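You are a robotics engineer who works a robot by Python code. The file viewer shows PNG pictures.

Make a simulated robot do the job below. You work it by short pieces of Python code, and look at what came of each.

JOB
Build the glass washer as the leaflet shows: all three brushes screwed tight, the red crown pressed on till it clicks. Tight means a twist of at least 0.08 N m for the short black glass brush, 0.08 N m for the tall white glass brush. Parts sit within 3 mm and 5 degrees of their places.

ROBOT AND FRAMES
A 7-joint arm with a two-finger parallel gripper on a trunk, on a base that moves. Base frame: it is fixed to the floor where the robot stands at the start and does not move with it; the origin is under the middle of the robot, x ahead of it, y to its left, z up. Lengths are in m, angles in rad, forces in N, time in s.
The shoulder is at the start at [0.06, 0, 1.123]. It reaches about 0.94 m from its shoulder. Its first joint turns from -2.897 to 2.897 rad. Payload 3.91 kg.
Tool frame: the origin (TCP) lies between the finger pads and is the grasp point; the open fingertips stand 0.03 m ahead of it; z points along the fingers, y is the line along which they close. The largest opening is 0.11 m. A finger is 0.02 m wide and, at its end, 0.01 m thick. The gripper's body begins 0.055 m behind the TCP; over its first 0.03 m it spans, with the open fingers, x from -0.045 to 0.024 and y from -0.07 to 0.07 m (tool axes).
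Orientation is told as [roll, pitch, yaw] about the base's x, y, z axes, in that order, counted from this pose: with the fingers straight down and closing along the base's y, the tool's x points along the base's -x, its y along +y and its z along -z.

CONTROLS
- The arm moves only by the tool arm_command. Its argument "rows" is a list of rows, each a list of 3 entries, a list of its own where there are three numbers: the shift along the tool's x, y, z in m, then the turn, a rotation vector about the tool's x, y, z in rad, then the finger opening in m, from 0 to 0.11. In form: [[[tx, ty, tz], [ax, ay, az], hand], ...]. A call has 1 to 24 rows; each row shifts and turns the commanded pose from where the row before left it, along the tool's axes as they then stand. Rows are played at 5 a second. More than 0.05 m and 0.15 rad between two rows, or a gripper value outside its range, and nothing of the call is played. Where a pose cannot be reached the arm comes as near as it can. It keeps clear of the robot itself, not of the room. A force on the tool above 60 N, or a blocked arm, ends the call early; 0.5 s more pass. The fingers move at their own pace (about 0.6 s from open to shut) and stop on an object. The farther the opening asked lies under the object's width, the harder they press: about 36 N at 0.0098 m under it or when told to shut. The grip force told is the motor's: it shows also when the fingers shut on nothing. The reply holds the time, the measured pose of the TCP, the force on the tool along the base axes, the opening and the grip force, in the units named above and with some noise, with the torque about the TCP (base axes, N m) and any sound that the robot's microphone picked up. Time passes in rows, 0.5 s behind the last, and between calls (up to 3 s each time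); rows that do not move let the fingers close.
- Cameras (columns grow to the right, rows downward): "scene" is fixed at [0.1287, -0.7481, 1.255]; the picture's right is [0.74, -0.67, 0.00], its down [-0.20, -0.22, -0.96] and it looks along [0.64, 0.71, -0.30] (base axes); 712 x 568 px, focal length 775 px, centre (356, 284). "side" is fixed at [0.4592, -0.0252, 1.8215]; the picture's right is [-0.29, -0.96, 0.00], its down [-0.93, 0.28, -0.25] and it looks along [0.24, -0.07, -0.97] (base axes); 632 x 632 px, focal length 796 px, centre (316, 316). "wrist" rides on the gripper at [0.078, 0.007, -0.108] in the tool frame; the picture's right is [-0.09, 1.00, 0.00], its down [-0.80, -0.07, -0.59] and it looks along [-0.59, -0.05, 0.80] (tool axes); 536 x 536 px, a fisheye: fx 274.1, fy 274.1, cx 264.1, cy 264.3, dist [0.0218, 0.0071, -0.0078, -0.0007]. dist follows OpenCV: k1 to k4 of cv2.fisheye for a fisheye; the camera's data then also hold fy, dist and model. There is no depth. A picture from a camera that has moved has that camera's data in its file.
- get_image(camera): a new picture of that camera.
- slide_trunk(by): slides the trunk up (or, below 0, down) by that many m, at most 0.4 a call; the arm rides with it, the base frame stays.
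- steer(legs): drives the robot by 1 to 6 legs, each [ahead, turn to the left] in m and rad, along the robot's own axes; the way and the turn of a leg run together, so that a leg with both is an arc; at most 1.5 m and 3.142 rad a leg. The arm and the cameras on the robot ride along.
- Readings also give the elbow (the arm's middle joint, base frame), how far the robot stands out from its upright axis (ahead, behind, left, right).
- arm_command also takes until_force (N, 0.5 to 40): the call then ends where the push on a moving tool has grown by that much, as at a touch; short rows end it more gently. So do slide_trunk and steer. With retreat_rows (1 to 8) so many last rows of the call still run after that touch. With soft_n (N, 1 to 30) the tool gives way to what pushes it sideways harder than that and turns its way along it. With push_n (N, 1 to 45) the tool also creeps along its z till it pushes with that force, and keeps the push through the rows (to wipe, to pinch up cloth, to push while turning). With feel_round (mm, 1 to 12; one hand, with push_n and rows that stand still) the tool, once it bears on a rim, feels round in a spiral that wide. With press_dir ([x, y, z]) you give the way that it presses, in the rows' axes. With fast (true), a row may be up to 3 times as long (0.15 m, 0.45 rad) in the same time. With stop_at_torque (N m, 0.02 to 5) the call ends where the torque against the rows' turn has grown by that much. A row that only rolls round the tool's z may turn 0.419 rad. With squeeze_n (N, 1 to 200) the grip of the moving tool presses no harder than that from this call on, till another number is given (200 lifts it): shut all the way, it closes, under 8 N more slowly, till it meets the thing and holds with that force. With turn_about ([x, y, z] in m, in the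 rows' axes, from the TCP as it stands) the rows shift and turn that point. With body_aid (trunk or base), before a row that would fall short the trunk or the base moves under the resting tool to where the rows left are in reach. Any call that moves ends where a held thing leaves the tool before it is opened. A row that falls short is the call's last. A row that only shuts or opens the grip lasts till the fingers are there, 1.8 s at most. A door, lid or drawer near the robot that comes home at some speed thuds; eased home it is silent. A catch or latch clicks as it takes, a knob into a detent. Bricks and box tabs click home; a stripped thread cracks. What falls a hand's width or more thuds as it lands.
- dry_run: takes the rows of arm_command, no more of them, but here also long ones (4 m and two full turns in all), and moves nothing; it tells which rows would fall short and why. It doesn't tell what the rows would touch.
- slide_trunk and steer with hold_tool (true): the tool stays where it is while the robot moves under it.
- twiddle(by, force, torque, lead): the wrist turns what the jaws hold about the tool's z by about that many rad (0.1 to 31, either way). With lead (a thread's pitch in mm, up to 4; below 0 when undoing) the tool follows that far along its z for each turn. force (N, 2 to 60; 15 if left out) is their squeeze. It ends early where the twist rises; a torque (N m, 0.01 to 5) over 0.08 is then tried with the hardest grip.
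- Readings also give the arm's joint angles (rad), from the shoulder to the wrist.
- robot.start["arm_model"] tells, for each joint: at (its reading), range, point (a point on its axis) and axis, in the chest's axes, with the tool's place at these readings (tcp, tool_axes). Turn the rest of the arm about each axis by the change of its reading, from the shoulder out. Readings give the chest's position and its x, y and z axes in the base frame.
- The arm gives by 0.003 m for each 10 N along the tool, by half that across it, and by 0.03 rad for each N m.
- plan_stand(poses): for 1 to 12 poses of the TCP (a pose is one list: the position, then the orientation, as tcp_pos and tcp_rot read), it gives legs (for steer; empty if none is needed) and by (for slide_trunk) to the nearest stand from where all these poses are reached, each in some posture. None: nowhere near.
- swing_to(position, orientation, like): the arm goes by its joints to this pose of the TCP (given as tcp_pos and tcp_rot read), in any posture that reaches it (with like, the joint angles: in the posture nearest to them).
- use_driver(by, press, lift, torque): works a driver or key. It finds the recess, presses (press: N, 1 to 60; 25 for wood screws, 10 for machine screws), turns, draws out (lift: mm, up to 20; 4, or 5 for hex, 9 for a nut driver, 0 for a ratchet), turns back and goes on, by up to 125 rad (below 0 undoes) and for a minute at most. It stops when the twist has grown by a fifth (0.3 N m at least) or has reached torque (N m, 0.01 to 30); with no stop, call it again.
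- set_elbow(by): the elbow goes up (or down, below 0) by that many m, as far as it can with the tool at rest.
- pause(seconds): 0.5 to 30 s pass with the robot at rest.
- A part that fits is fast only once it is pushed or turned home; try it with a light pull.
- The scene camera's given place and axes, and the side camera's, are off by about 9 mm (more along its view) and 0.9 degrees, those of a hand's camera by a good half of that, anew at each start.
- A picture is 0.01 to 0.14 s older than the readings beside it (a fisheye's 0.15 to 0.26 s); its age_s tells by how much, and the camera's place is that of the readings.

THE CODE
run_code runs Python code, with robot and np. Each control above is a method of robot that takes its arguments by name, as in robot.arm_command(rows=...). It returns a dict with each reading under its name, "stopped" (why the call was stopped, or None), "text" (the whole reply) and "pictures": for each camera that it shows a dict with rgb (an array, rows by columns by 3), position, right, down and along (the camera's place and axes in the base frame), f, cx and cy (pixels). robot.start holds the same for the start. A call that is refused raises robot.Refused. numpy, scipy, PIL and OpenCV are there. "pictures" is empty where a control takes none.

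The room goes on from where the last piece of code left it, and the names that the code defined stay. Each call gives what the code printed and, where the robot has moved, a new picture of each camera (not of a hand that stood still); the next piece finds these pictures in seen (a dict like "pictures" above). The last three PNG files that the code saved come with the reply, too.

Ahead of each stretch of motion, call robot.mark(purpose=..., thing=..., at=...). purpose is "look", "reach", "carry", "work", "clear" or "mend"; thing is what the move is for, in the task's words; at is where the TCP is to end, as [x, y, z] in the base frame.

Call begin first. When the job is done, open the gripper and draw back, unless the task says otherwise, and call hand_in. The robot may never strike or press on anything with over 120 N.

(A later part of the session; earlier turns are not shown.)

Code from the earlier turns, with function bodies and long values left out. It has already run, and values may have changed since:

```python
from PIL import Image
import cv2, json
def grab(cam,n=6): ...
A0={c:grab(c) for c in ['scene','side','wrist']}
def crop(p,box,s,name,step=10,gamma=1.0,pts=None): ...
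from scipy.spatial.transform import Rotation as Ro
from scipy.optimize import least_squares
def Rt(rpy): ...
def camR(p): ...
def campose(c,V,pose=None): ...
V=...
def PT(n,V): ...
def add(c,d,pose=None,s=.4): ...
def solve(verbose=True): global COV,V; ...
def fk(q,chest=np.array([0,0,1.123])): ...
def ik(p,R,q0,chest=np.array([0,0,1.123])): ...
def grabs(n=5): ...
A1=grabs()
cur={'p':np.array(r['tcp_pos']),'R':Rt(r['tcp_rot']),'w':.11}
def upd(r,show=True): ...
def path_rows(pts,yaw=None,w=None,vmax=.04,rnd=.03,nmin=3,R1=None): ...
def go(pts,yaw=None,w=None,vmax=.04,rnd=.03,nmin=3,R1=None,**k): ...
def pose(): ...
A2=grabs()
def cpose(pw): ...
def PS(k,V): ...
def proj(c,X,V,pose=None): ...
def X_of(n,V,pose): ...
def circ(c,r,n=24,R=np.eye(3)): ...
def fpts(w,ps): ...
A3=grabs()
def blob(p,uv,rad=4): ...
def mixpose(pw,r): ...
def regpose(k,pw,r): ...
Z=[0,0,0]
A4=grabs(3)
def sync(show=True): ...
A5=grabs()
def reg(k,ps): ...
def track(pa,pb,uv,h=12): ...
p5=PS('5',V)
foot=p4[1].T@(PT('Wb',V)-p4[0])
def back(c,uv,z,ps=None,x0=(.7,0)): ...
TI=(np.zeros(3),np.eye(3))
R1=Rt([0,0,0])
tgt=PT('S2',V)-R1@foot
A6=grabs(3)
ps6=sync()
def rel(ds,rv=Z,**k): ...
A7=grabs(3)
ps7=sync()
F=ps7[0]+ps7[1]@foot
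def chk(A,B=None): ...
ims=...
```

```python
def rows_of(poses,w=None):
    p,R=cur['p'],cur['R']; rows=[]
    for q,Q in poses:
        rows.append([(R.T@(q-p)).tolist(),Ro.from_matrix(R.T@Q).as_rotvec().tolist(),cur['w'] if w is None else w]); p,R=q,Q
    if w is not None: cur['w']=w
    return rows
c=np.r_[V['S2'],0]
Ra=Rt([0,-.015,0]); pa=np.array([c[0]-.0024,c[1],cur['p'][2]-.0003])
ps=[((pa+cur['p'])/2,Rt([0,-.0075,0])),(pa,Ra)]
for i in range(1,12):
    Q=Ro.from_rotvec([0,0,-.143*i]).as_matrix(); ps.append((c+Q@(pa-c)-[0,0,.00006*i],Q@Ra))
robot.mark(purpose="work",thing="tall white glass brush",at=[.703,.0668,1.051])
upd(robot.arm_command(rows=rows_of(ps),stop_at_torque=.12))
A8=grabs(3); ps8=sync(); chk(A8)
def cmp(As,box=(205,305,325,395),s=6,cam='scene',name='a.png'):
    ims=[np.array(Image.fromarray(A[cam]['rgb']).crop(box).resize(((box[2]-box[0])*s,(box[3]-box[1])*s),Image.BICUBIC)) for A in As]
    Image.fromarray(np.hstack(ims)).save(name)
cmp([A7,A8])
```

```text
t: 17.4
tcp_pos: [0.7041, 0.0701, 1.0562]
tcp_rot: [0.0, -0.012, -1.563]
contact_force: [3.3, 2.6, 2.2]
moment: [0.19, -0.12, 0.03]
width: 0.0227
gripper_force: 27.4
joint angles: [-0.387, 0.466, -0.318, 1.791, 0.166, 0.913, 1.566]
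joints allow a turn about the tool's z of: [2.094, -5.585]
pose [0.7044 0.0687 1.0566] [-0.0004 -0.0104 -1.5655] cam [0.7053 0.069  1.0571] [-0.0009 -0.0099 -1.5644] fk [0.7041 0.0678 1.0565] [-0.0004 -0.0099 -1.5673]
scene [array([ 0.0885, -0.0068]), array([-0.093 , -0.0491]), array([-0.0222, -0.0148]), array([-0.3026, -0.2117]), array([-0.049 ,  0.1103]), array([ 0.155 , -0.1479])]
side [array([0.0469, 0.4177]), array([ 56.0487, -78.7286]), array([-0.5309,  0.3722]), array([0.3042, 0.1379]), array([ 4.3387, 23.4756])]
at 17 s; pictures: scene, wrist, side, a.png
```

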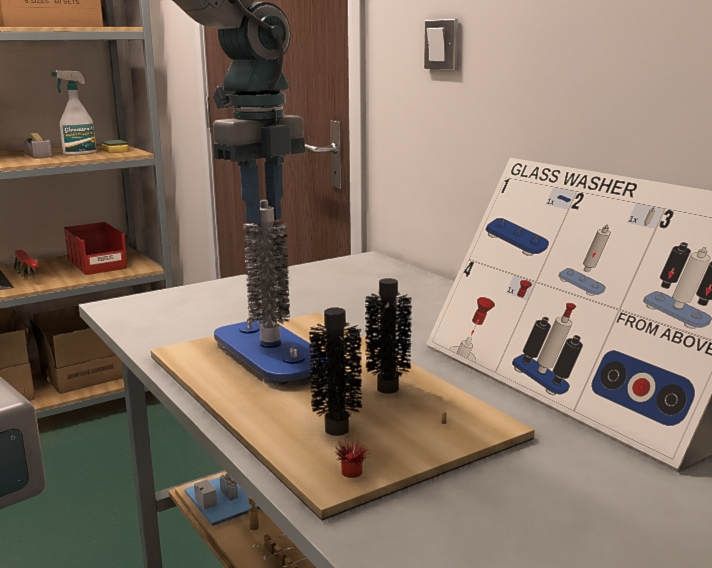

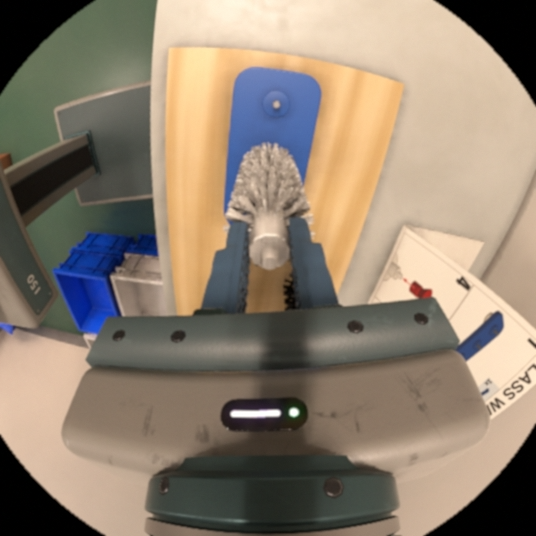

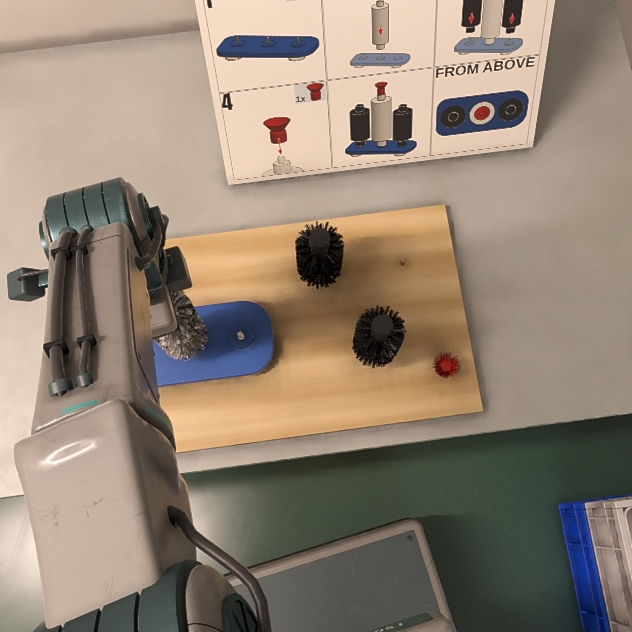

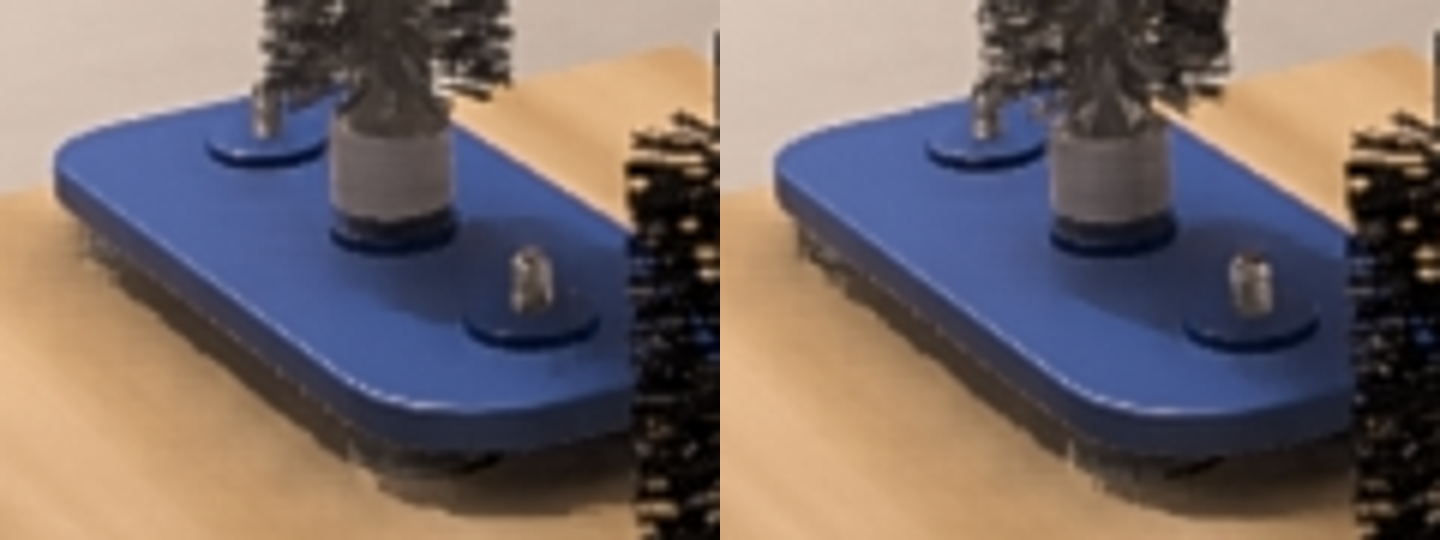

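```python
rows=[[Z,Z,.032]]; cur['w']=.032
p1=np.array([.703,.0668,1.0572]); R1=Rt([0,0,0]); rv=Ro.from_matrix(cur['R'].T@R1).as_rotvec()
ps=[(cur['p']+(p1-cur['p'])*min(1,i/6),cur['R']@Ro.from_rotvec(rv*i/11).as_matrix()) for i in range(1,12)]
upd(robot.arm_command(rows=rows+rows_of(ps)))
A9=grabs(4); ps9=sync(); chk(A9)
zk=.0148
crop(A9['wrist'],(220,200,320,290),10,'a.png',gamma=.9,pts=proj('wrist',np.r_[circ([0,0,zk],.0115),circ([0,0,zk-.0112],.004,12)],V,TI))
crop(A9['scene'],(235,170,300,240),12,'b.png',gamma=.8,pts=proj('scene',np.r_[circ(ps9[0]+ps9[1]@[0,0,zk],.0115),fpts(.032,ps9)],V))
```

```text
t: 21.0
tcp_pos: [0.7013, 0.0685, 1.0577]
tcp_rot: [-0.007, -0.002, -0.002]
contact_force: [-0.3, 0.1, 0.8]
moment: [-0.01, 0.02, -0.01]
width: 0.0318
gripper_force: 0.2
joint angles: [-0.117, 0.442, 0.024, 1.799, -0.021, 0.901, 0.157]
joints allow a turn about the tool's z of: [3.665, -4.014]
pose [0.7018 0.0666 1.0577] [-0.0066 -0.0015 -0.0041] cam [0.7017 0.0661 1.0582] [-0.007  -0.0027 -0.0038] fk [0.7022 0.0658 1.0574] [-0.0062 -0.0007 -0.0052]
scene [array([0.0958, 0.004 ]), array([-0.2098, -0.0826]), array([-0.0124, -0.0057]), array([-0.2652, -0.1831]), array([-0.054,  0.119]), array([ 0.1232, -0.1265])]
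side [array([0.0326, 0.3389]), array([ 56.1932, -78.72  ]), array([-0.2428,  0.2784]), array([0.2704, 0.0895]), array([ 4.6247, 25.0093])]
at 21 s; pictures: scene, wrist, side, a.png, b.png
```

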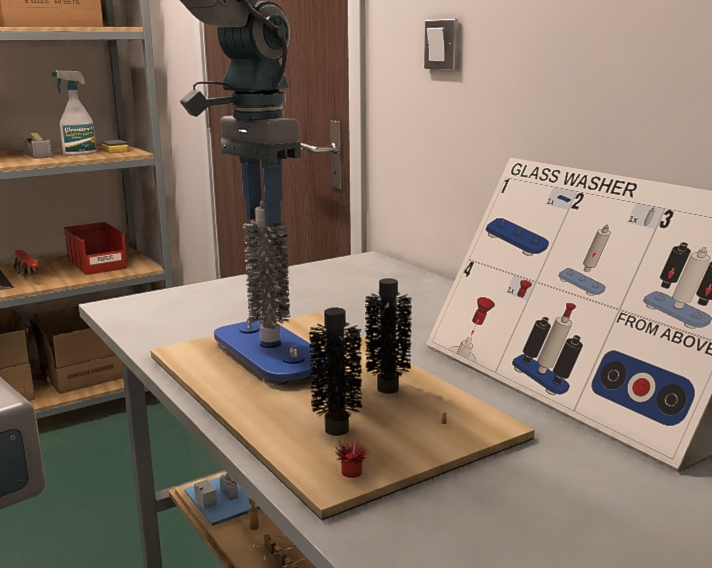

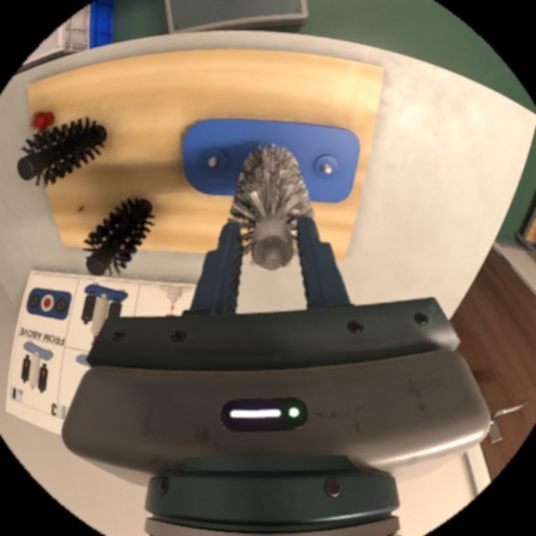

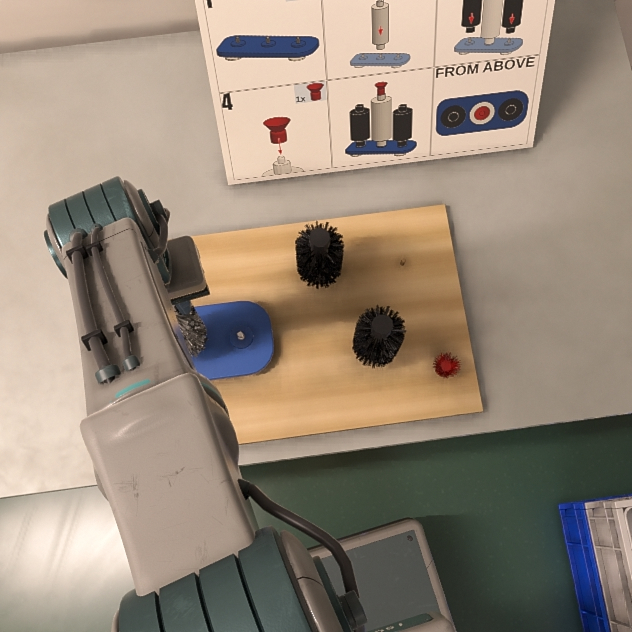

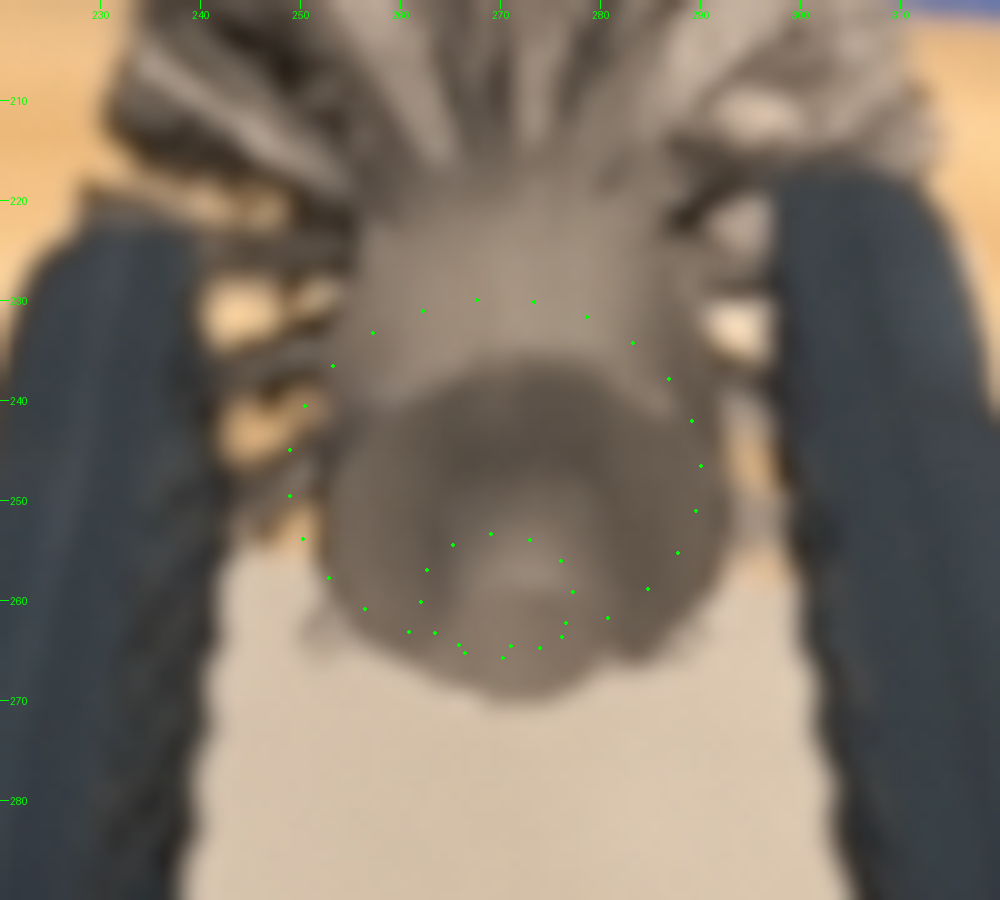

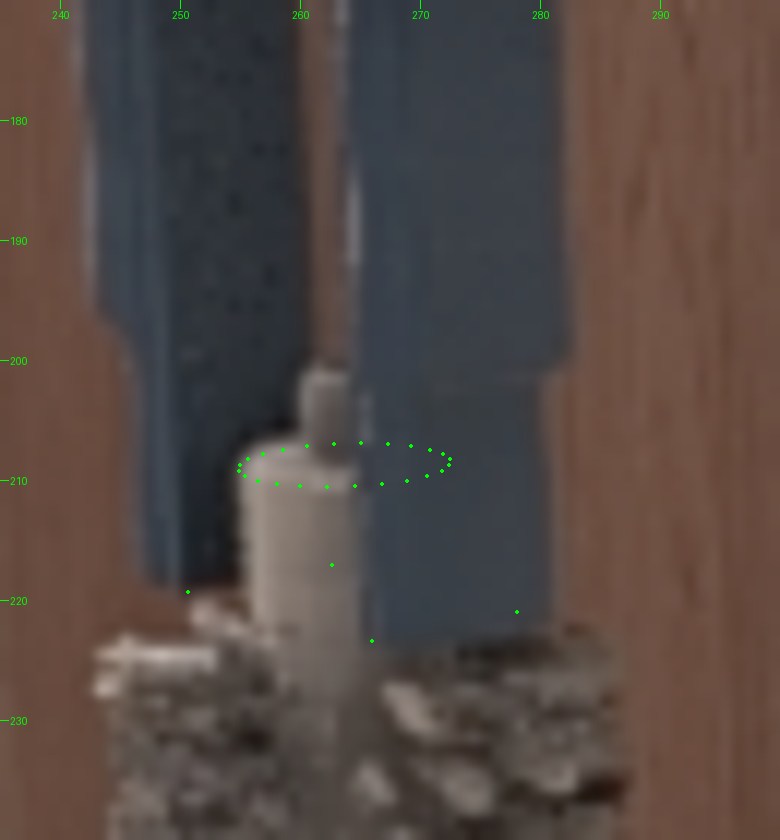

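```python
print(back('wrist',(272.5,252),.0145,TI,(0,0.001)))
rel([[.002,.0012,0]],rv=[.005,.001,0]); sync()
pw=robot.get_image(camera='wrist')['pictures']['wrist']
crop(pw,(220,200,320,290),6,'c.png',gamma=.9,pts=proj('wrist',np.r_[circ([0,0,zk],.0115)],V,TI))
upd(robot.twiddle(by=6.28,force=15,torque=.13,lead=2))
A10=grabs(4); ps10=sync(); chk(A10)
crop(A10['wrist'],(220,200,320,290),6,'b.png',gamma=.9,pts=proj('wrist',np.r_[circ([0,0,zk],.0115)],V,TI))
cmp([A9,A10],(230,190,310,360),7)
```

```text
[-0.0026  0.0015  0.0145]
t: 21.4
tcp_pos: [0.7037, 0.0676, 1.0566]
tcp_rot: [-0.004, 0.0, -0.007]
contact_force: [-0.5, -0.5, -0.4]
moment: [-0.03, 0.01, -0.03]
width: 0.0318
gripper_force: 0.0
joint angles: [-0.119, 0.447, 0.024, 1.792, -0.021, 0.902, 0.161]
joints allow a turn about the tool's z of: [3.665, -4.014]
pose [0.7043 0.0675 1.0568] [-0.0061 -0.0006 -0.0069] cam [0.7048 0.0681 1.0566] [-0.0085  0.0012 -0.0061] fk [0.7043 0.0671 1.057 ] [-0.006  -0.0017 -0.0073]
t: 34.0
tcp_pos: [0.7032, 0.0674, 1.0536]
tcp_rot: [-0.007, -0.001, 3.138]
contact_force: [0.4, 0.1, -0.2]
mean force: [-0.18, -0.27, -0.05]
moment: [0.01, -0.01, 0.03]
width: 0.0362
gripper_force: 0.0
joint angles: [-0.709, 0.567, -0.775, 1.794, 0.478, 0.976, 2.885]
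fingers rolled: 6.283
strokes: 3
pose [0.7038 0.0669 1.055 ] [-0.0063  0.0005  3.136 ] cam [0.703  0.0676 1.0555] [-0.0069  0.0013  3.137 ] fk [0.7045 0.0663 1.0554] [-0.0056  0.0008  3.1345]
scene [array([ 0.0585, -0.004 ]), array([-0.1421, -0.0657]), array([-0.0411, -0.0314]), array([-0.3176, -0.2248]), array([ 0.1033, -0.0369]), array([ 0.0771, -0.1329])]
side [array([0.0618, 0.3442]), array([ 55.8795, -79.1352]), array([-0.3627,  0.3149]), array([0.2334, 0.0126]), array([ 4.0523, 21.9852])]
at 34 s; pictures: scene, wrist, side, c.png, b.png, a.png
```

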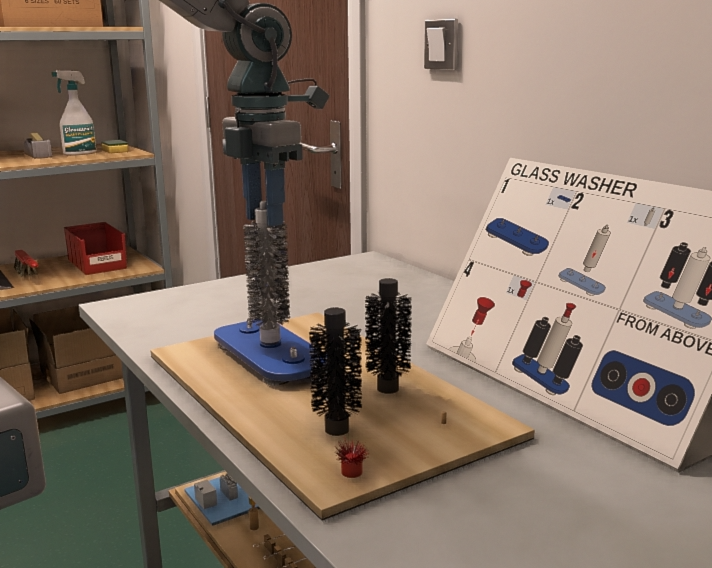

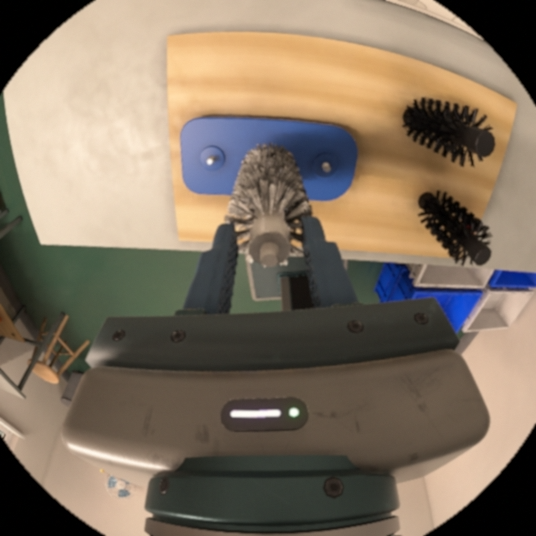

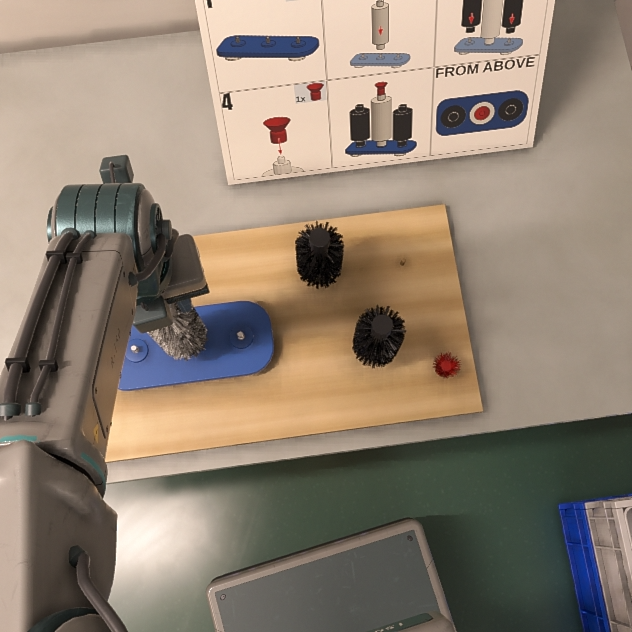

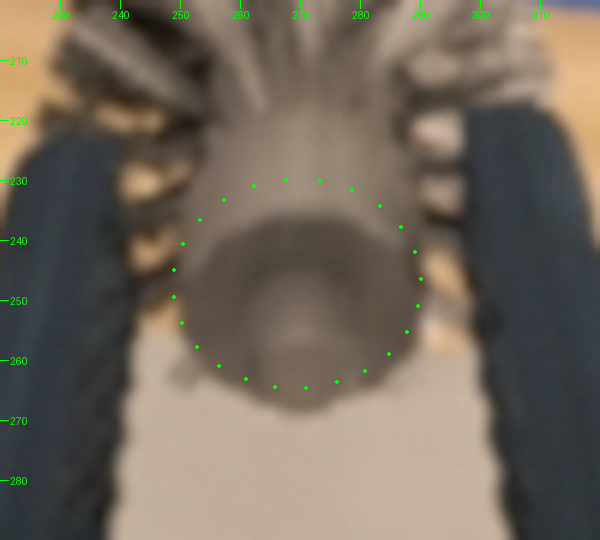

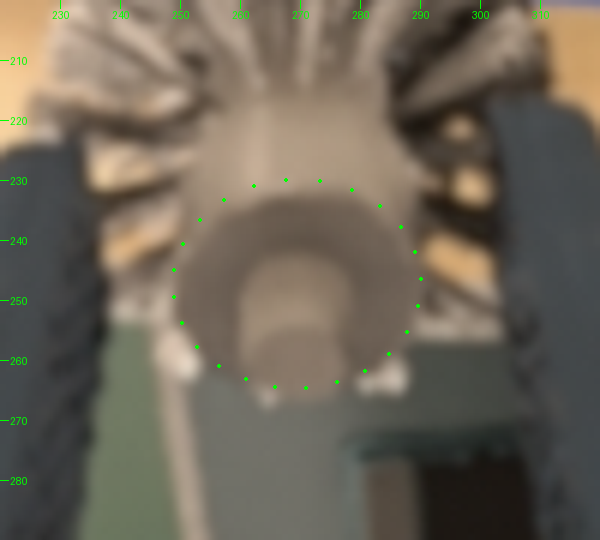

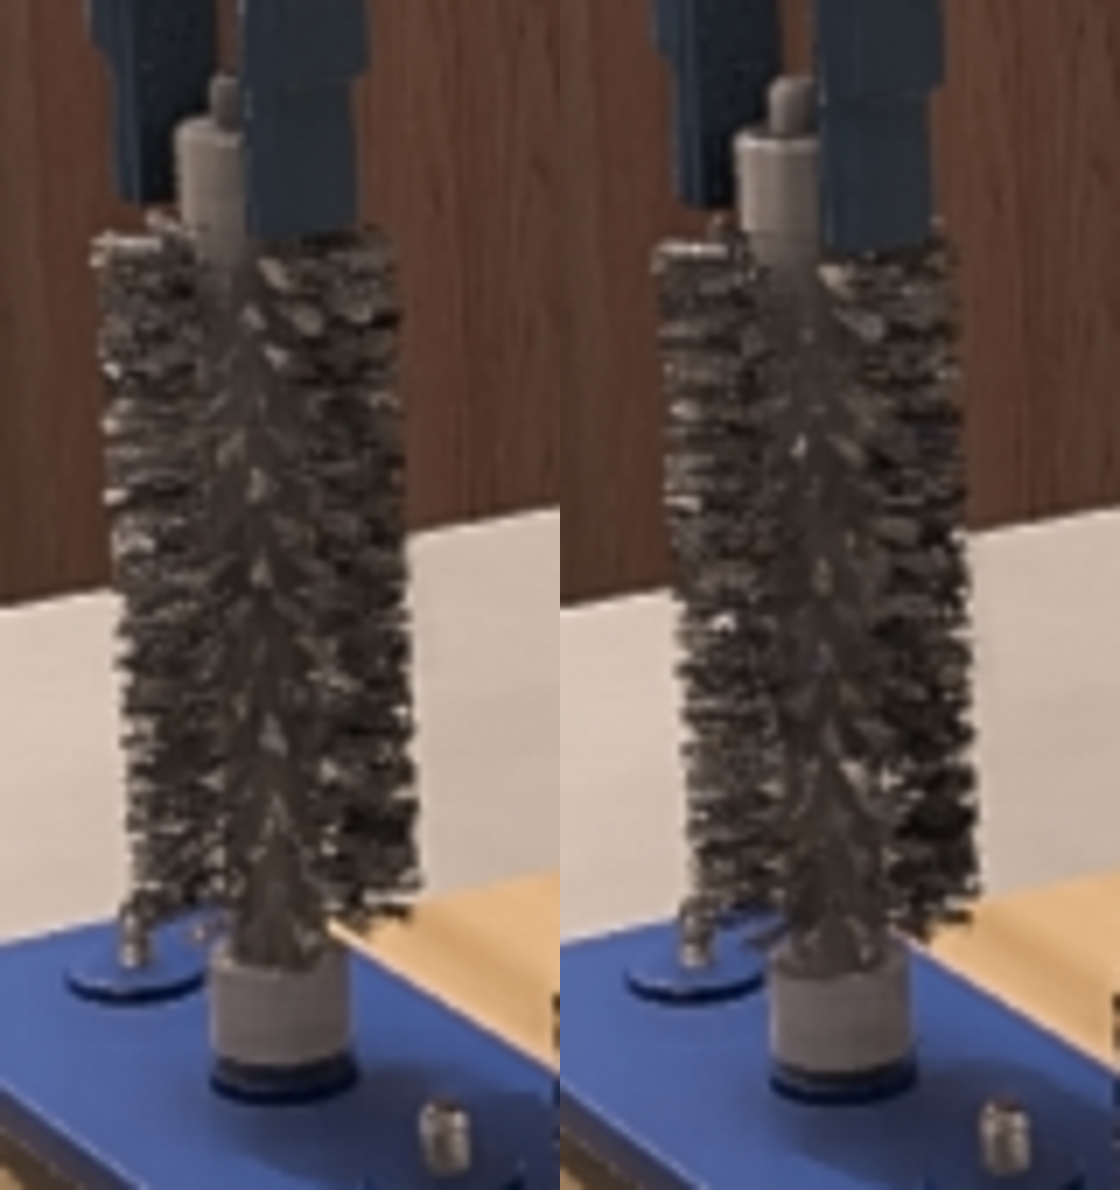

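```python
print([track(A9['scene'],A10['scene'],uv,9)-uv for uv in[(266,250),(268,290),(270,332)]])
upd(robot.twiddle(by=28,force=15,torque=.13,lead=1.25))
A11=grabs(4); ps11=sync(); chk(A11)
crop(A11['wrist'],(220,200,320,290),6,'b.png',gamma=.9,pts=proj('wrist',np.r_[circ([0,0,zk],.0115)],V,TI))
cmp([A10,A11],(230,190,310,360),7)
```

```text
[array([0.297 , 0.3949]), array([0.2798, 0.9808]), array([0.4069, 0.5681])]
t: 80.8
tcp_pos: [0.7035, 0.0682, 1.0526]
tcp_rot: [-0.001, 0.012, -0.399]
contact_force: [-0.1, -0.5, 0.7]
mean force: [-0.61, -0.02, 0.56]
moment: [0.0, 0.01, -0.02]
width: 0.0371
gripper_force: 0.1
joint angles: [-0.241, 0.464, -0.14, 1.789, 0.086, 0.906, 0.463]
fingers rolled: 17.034
strokes: 8
stopped: the twist at the wrist rose to the torque asked for
pose [0.7042 0.0675 1.0515] [-0.0013  0.0124 -0.3997] cam [0.7047 0.0682 1.0514] [-0.0018  0.0124 -0.3974] fk [0.7042 0.0668 1.0511] [-0.0013  0.0126 -0.4012]
scene [array([ 0.0793, -0.0057]), array([-0.1506, -0.0876]), array([-0.011 , -0.0029]), array([-0.2888, -0.2269]), array([-0.056 ,  0.1179]), array([ 0.0896, -0.137 ])]
side [array([0.0911, 0.3116]), array([ 58.3853, -78.9809]), array([-0.7398,  0.4791]), array([0.2201, 0.1506]), array([ 4.2791, 23.1301])]
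at 81 s; pictures: scene, wrist, side, b.png, a.png
```

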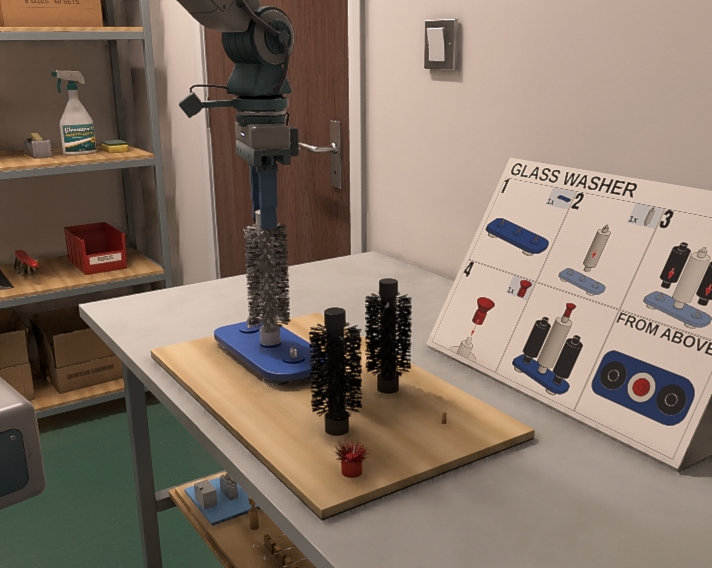

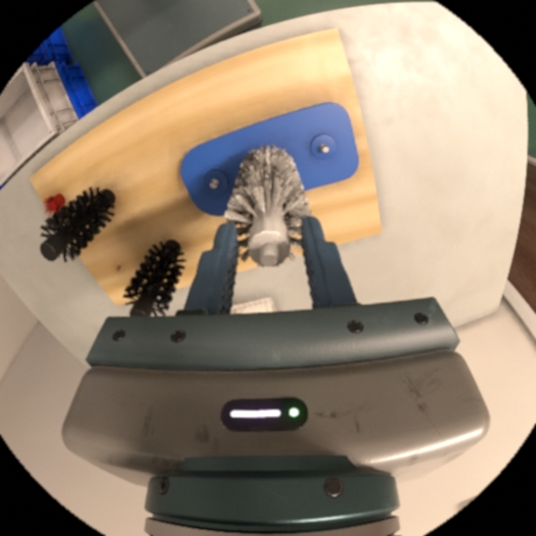

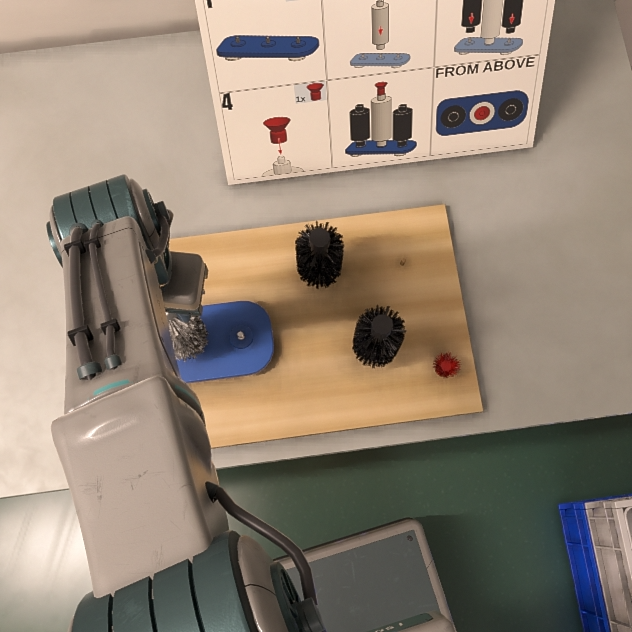

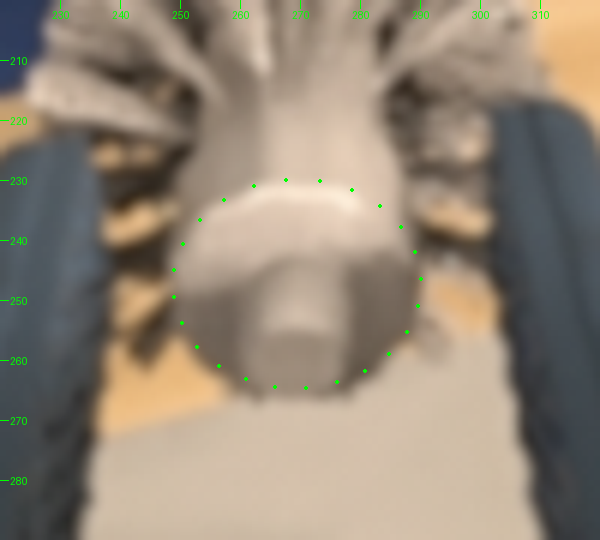

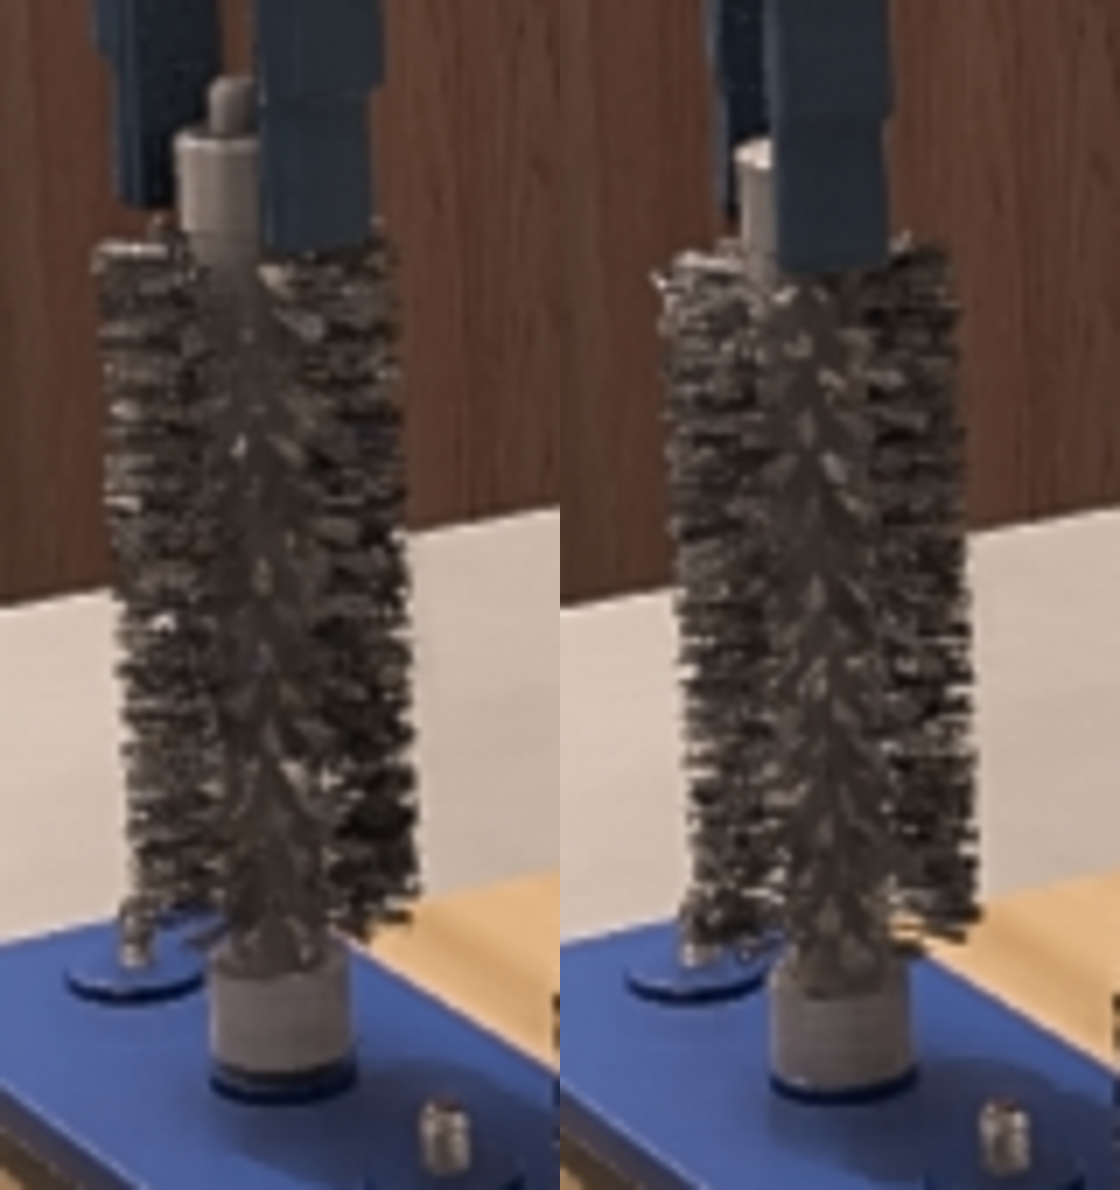

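```python
from scipy.ndimage import map_coordinates
def unwarp(p,c,ps,C,half=.02,n=400):
    g=np.linspace(-half,half,n); X=np.stack([C[0]+g[None,:]+0*g[:,None],C[1]-g[:,None]+0*g[None,:],np.full((n,n),C[2])],-1)
    uv=proj(c,X,V,ps)-.5
    return cv2.remap(p['rgb'],uv[...,0].astype(np.float32),uv[...,1].astype(np.float32),cv2.INTER_CUBIC)
ims=[unwarp(A['wrist'],'wrist',k,PT(n,V)) for n in('K1t','K2t') for A,k in((A2,'2'),(A3,'3'),(A4,'4'))]
im=np.vstack([np.hstack(ims[:3]),np.hstack(ims[3:])]); Image.fromarray((255*(im/255.)**.7).astype(np.uint8)).save('a.png')
crop(A11['scene'],(245,315,300,355),16,'b.png',gamma=.8,pts=proj('scene',circ(PT('B2',V),.0137),V))
```

```text
at 81 s; pictures: a.png, b.png
```

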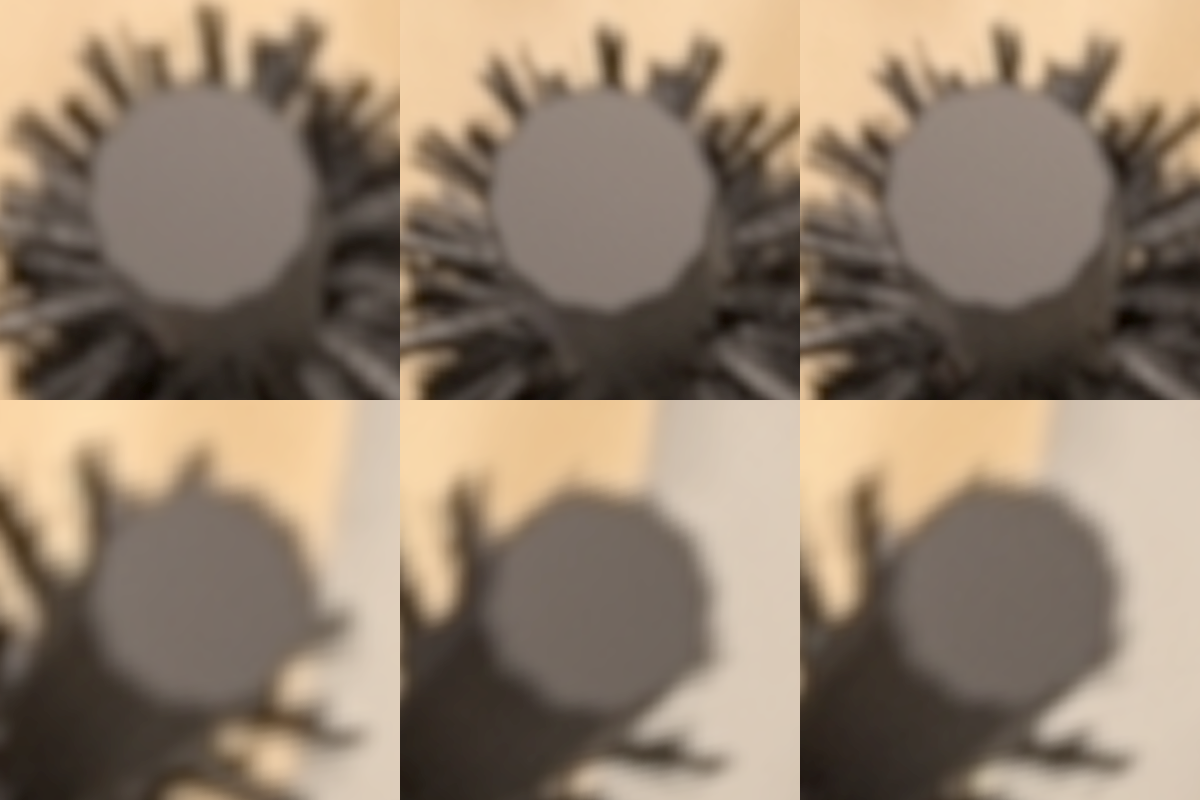

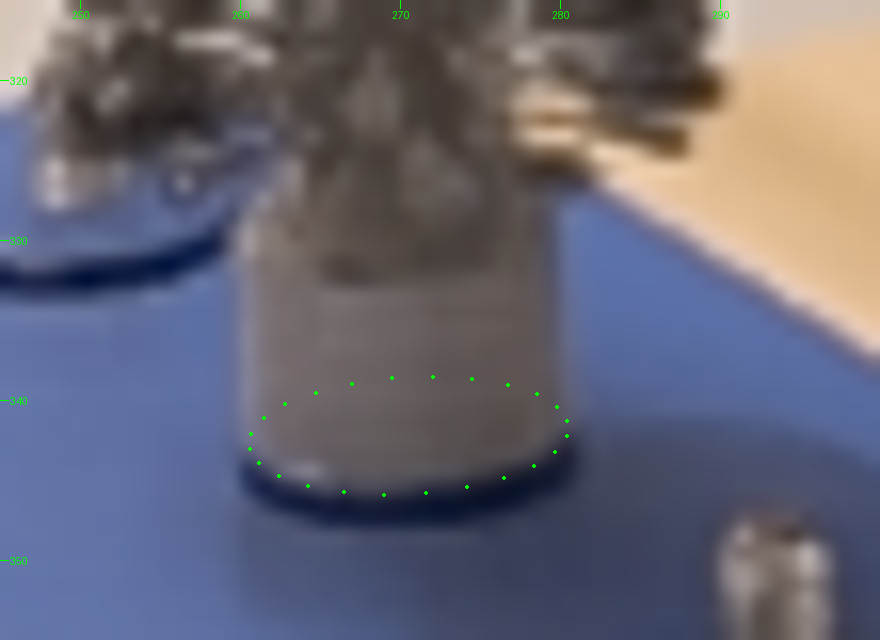

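```python
def flats(p,ps,C,r0=.0108):
    im=unwarp(p,'wrist',ps,C).astype(float).mean(2); a=np.radians(np.arange(0,360,2)); rr=np.arange(r0*1e4-18,r0*1e4+18,.5)
    c=np.array([199.5,199.5])
    for it in range(3):
        pr=map_coordinates(im,[c[1]-rr[None]*np.sin(a)[:,None],c[0]+rr[None]*np.cos(a)[:,None]],order=1)
        g=np.abs(np.gradient(cv2.GaussianBlur(pr,(0,0),sigmaX=4,sigmaY=.5),axis=1)); re=rr[g.argmax(1)]; w=np.minimum(g.max(1),np.median(g.max(1))); w/=w.max()
        M=np.stack([np.ones_like(a),np.cos(a),np.sin(a),np.cos(12*a),np.sin(12*a)],1)
        x=least_squares(lambda x:w*(M@x-re),[r0*1e4,0,0,0,0],loss='cauchy',f_scale=2).x; c+=[x[1],-x[2]]
    return np.array(C)+np.r_[(c-199.5)*[1,-1]*.04/399,0],x[0]*1e-4,np.degrees(np.arctan2(x[4],x[3])/12),np.hypot(x[3],x[4])
for n in('K1t','K2t'):
    for A,k in((A2,'2'),(A3,'3'),(A4,'4')): print(n,flats(A['wrist'],k,PT(n,V)))
cur['w']=.037; cur['R']=Rt([-.002,.006,-.4])
K=PT('K2t',V)
robot.mark(purpose="clear",thing="tall white glass brush",at=[.704,.0675,1.09])
rows=path_rows([[.704,.0675,1.11],[K[0],K[1],1.075],K+[0,0,.042]],yaw=0,w=.037,rnd=.024)
robot.mark(purpose="reach",thing="short black glass brush",at=(K+[0,0,.014]).tolist())
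upd(robot.arm_command(rows=rows))
A12=grabs(); ps12=sync()
print(flats(A12['wrist'],ps12,K),K)
Image.fromarray((255*(unwarp(A12['wrist'],'wrist',ps12,K,n=600)/255.)**.6).astype(np.uint8)).save('a.png')
crop(A12['scene'],(350,230,430,310),11,'b.png',gamma=.7,pts=proj('scene',np.r_[circ(K,.011),fpts(.037,ps12)],V))
```

```text
K1t (array([ 0.6328, -0.154 ,  0.9741]), np.float64(0.011156276177221586), np.float64(6.429608877725955), np.float64(1.6394740187821608))
K1t (array([ 0.6327, -0.1544,  0.9741]), np.float64(0.011067895428332652), np.float64(6.192976073644746), np.float64(1.9313757060031325))
K1t (array([ 0.6324, -0.154 ,  0.9741]), np.float64(0.011199463188285729), np.float64(6.640338054720714), np.float64(2.442402756845247))
K2t (array([ 0.7497, -0.117 ,  0.9741]), np.float64(0.011147152857755834), np.float64(12.157809339526718), np.float64(1.329346094235439))
K2t (array([ 0.7491, -0.1178,  0.9741]), np.float64(0.011372264978312114), np.float64(9.680181329705366), np.float64(1.0345933332378405))
K2t (array([ 0.7498, -0.1172,  0.9741]), np.float64(0.011432020175234231), np.float64(9.14218780161194), np.float64(1.1780024847268418))
t: 83.5
tcp_pos: [0.7501, -0.1164, 1.0141]
tcp_rot: [0.003, 0.005, 0.002]
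contact_force: [-0.4, -0.5, 0.4]
moment: [-0.01, 0.0, -0.04]
width: 0.0371
gripper_force: 0.1
joint angles: [0.145, 0.63, -0.099, 1.614, 0.077, 0.906, -0.272]
joints allow a turn about the tool's z of: [4.014, -3.491]
pose [ 0.7501 -0.1165  1.0149] [0.0031 0.0049 0.0008] cam [ 0.7503 -0.1164  1.0154] [0.0031 0.0067 0.0029] fk [ 0.75   -0.1167  1.0151] [ 0.0032  0.004  -0.0009]
(array([ 0.7505, -0.1176,  0.9741]), np.float64(0.011757225668234237), np.float64(11.050256420089585), np.float64(0.7629789271999534)) [ 0.7492 -0.1176  0.9741]
at 83 s; pictures: scene, wrist, side, a.png, b.png
```

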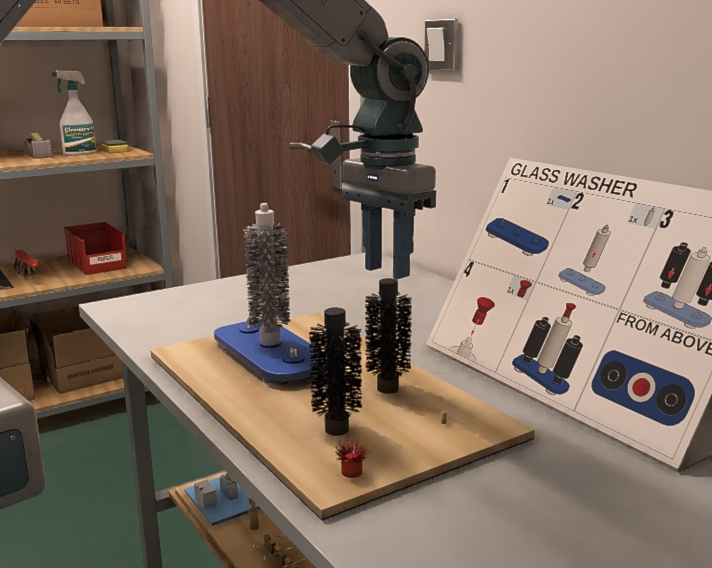

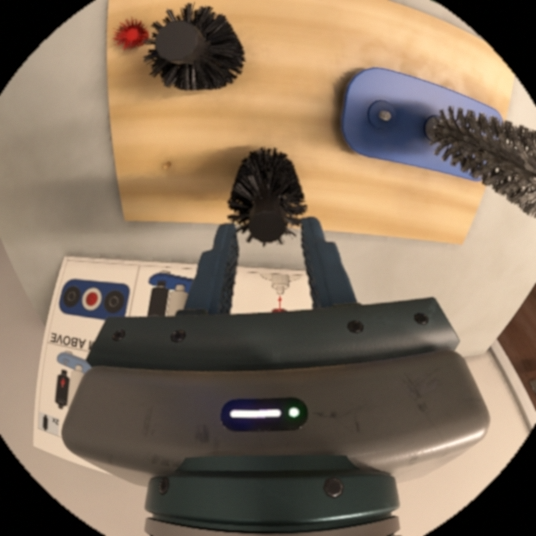

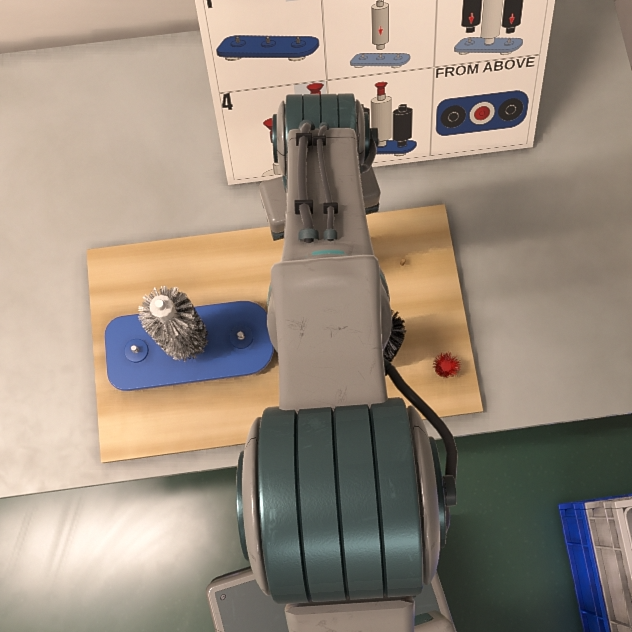

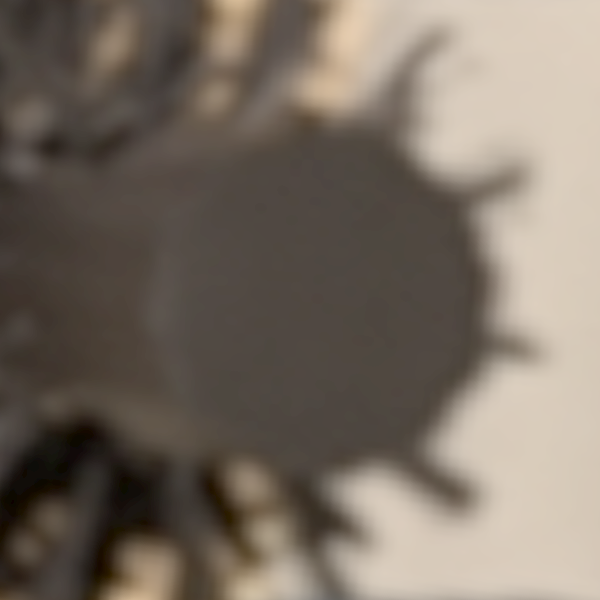

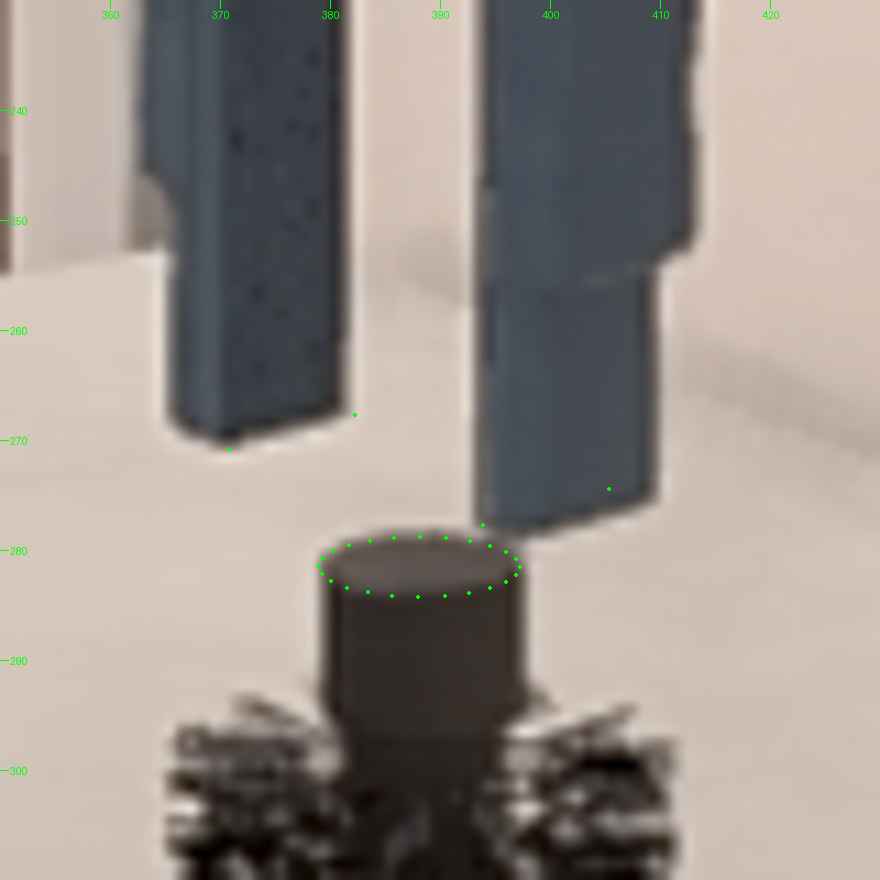

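```python
go([[.7507,-.1176,1.003],[.7507,-.1176,.9875]],R1=Rt([.001,.002,-.087]),nmin=4)
A13=grabs(4); ps13=sync()
print(flats(A13['wrist'],ps13,K),K)
C13=np.r_[ps13[0][:2],K[2]]
def showknob(A,ps,z,r=.011,name='a.png',gamma=.6):
    C=ps[0]+ps[1]@[0,0,ps[0][2]-z]
    im=np.ascontiguousarray((255*(unwarp(A['wrist'],'wrist',ps,C,n=800)/255.)**gamma).astype(np.uint8))
    for q in circ([0,0,0],r,36): cv2.circle(im,(int(400+q[0]*2e4),int(400+q[1]*2e4)),2,(0,255,0),-1)
    Image.fromarray(im).save(name)
showknob(A13,ps13,K[2])
crop(A13['scene'],(350,240,430,320),11,'b.png',gamma=.7,pts=proj('scene',np.r_[circ(K,.011),fpts(.037,ps13)],V))
```

```text
t: 84.9
tcp_pos: [0.7503, -0.1182, 0.9876]
tcp_rot: [0.001, 0.008, -0.083]
contact_force: [1.0, 0.3, 0.3]
moment: [-0.01, 0.01, -0.02]
width: 0.0371
gripper_force: 0.0
joint angles: [0.138, 0.672, -0.115, 1.628, 0.098, 0.853, -0.208]
joints allow a turn about the tool's z of: [3.84, -3.665]
pose [ 0.7501 -0.1187  0.9882] [ 0.0023  0.0068 -0.0834] cam [ 0.75   -0.1185  0.9885] [ 0.0023  0.0083 -0.0806] fk [ 0.75   -0.119   0.9883] [ 0.003   0.0054 -0.0851]
(array([ 0.7502, -0.1182,  0.9741]), np.float64(0.011835658788063206), np.float64(-3.0353324253142424), np.float64(0.696679593652873)) [ 0.7492 -0.1176  0.9741]
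at 85 s; pictures: scene, wrist, side, a.png, b.png
```

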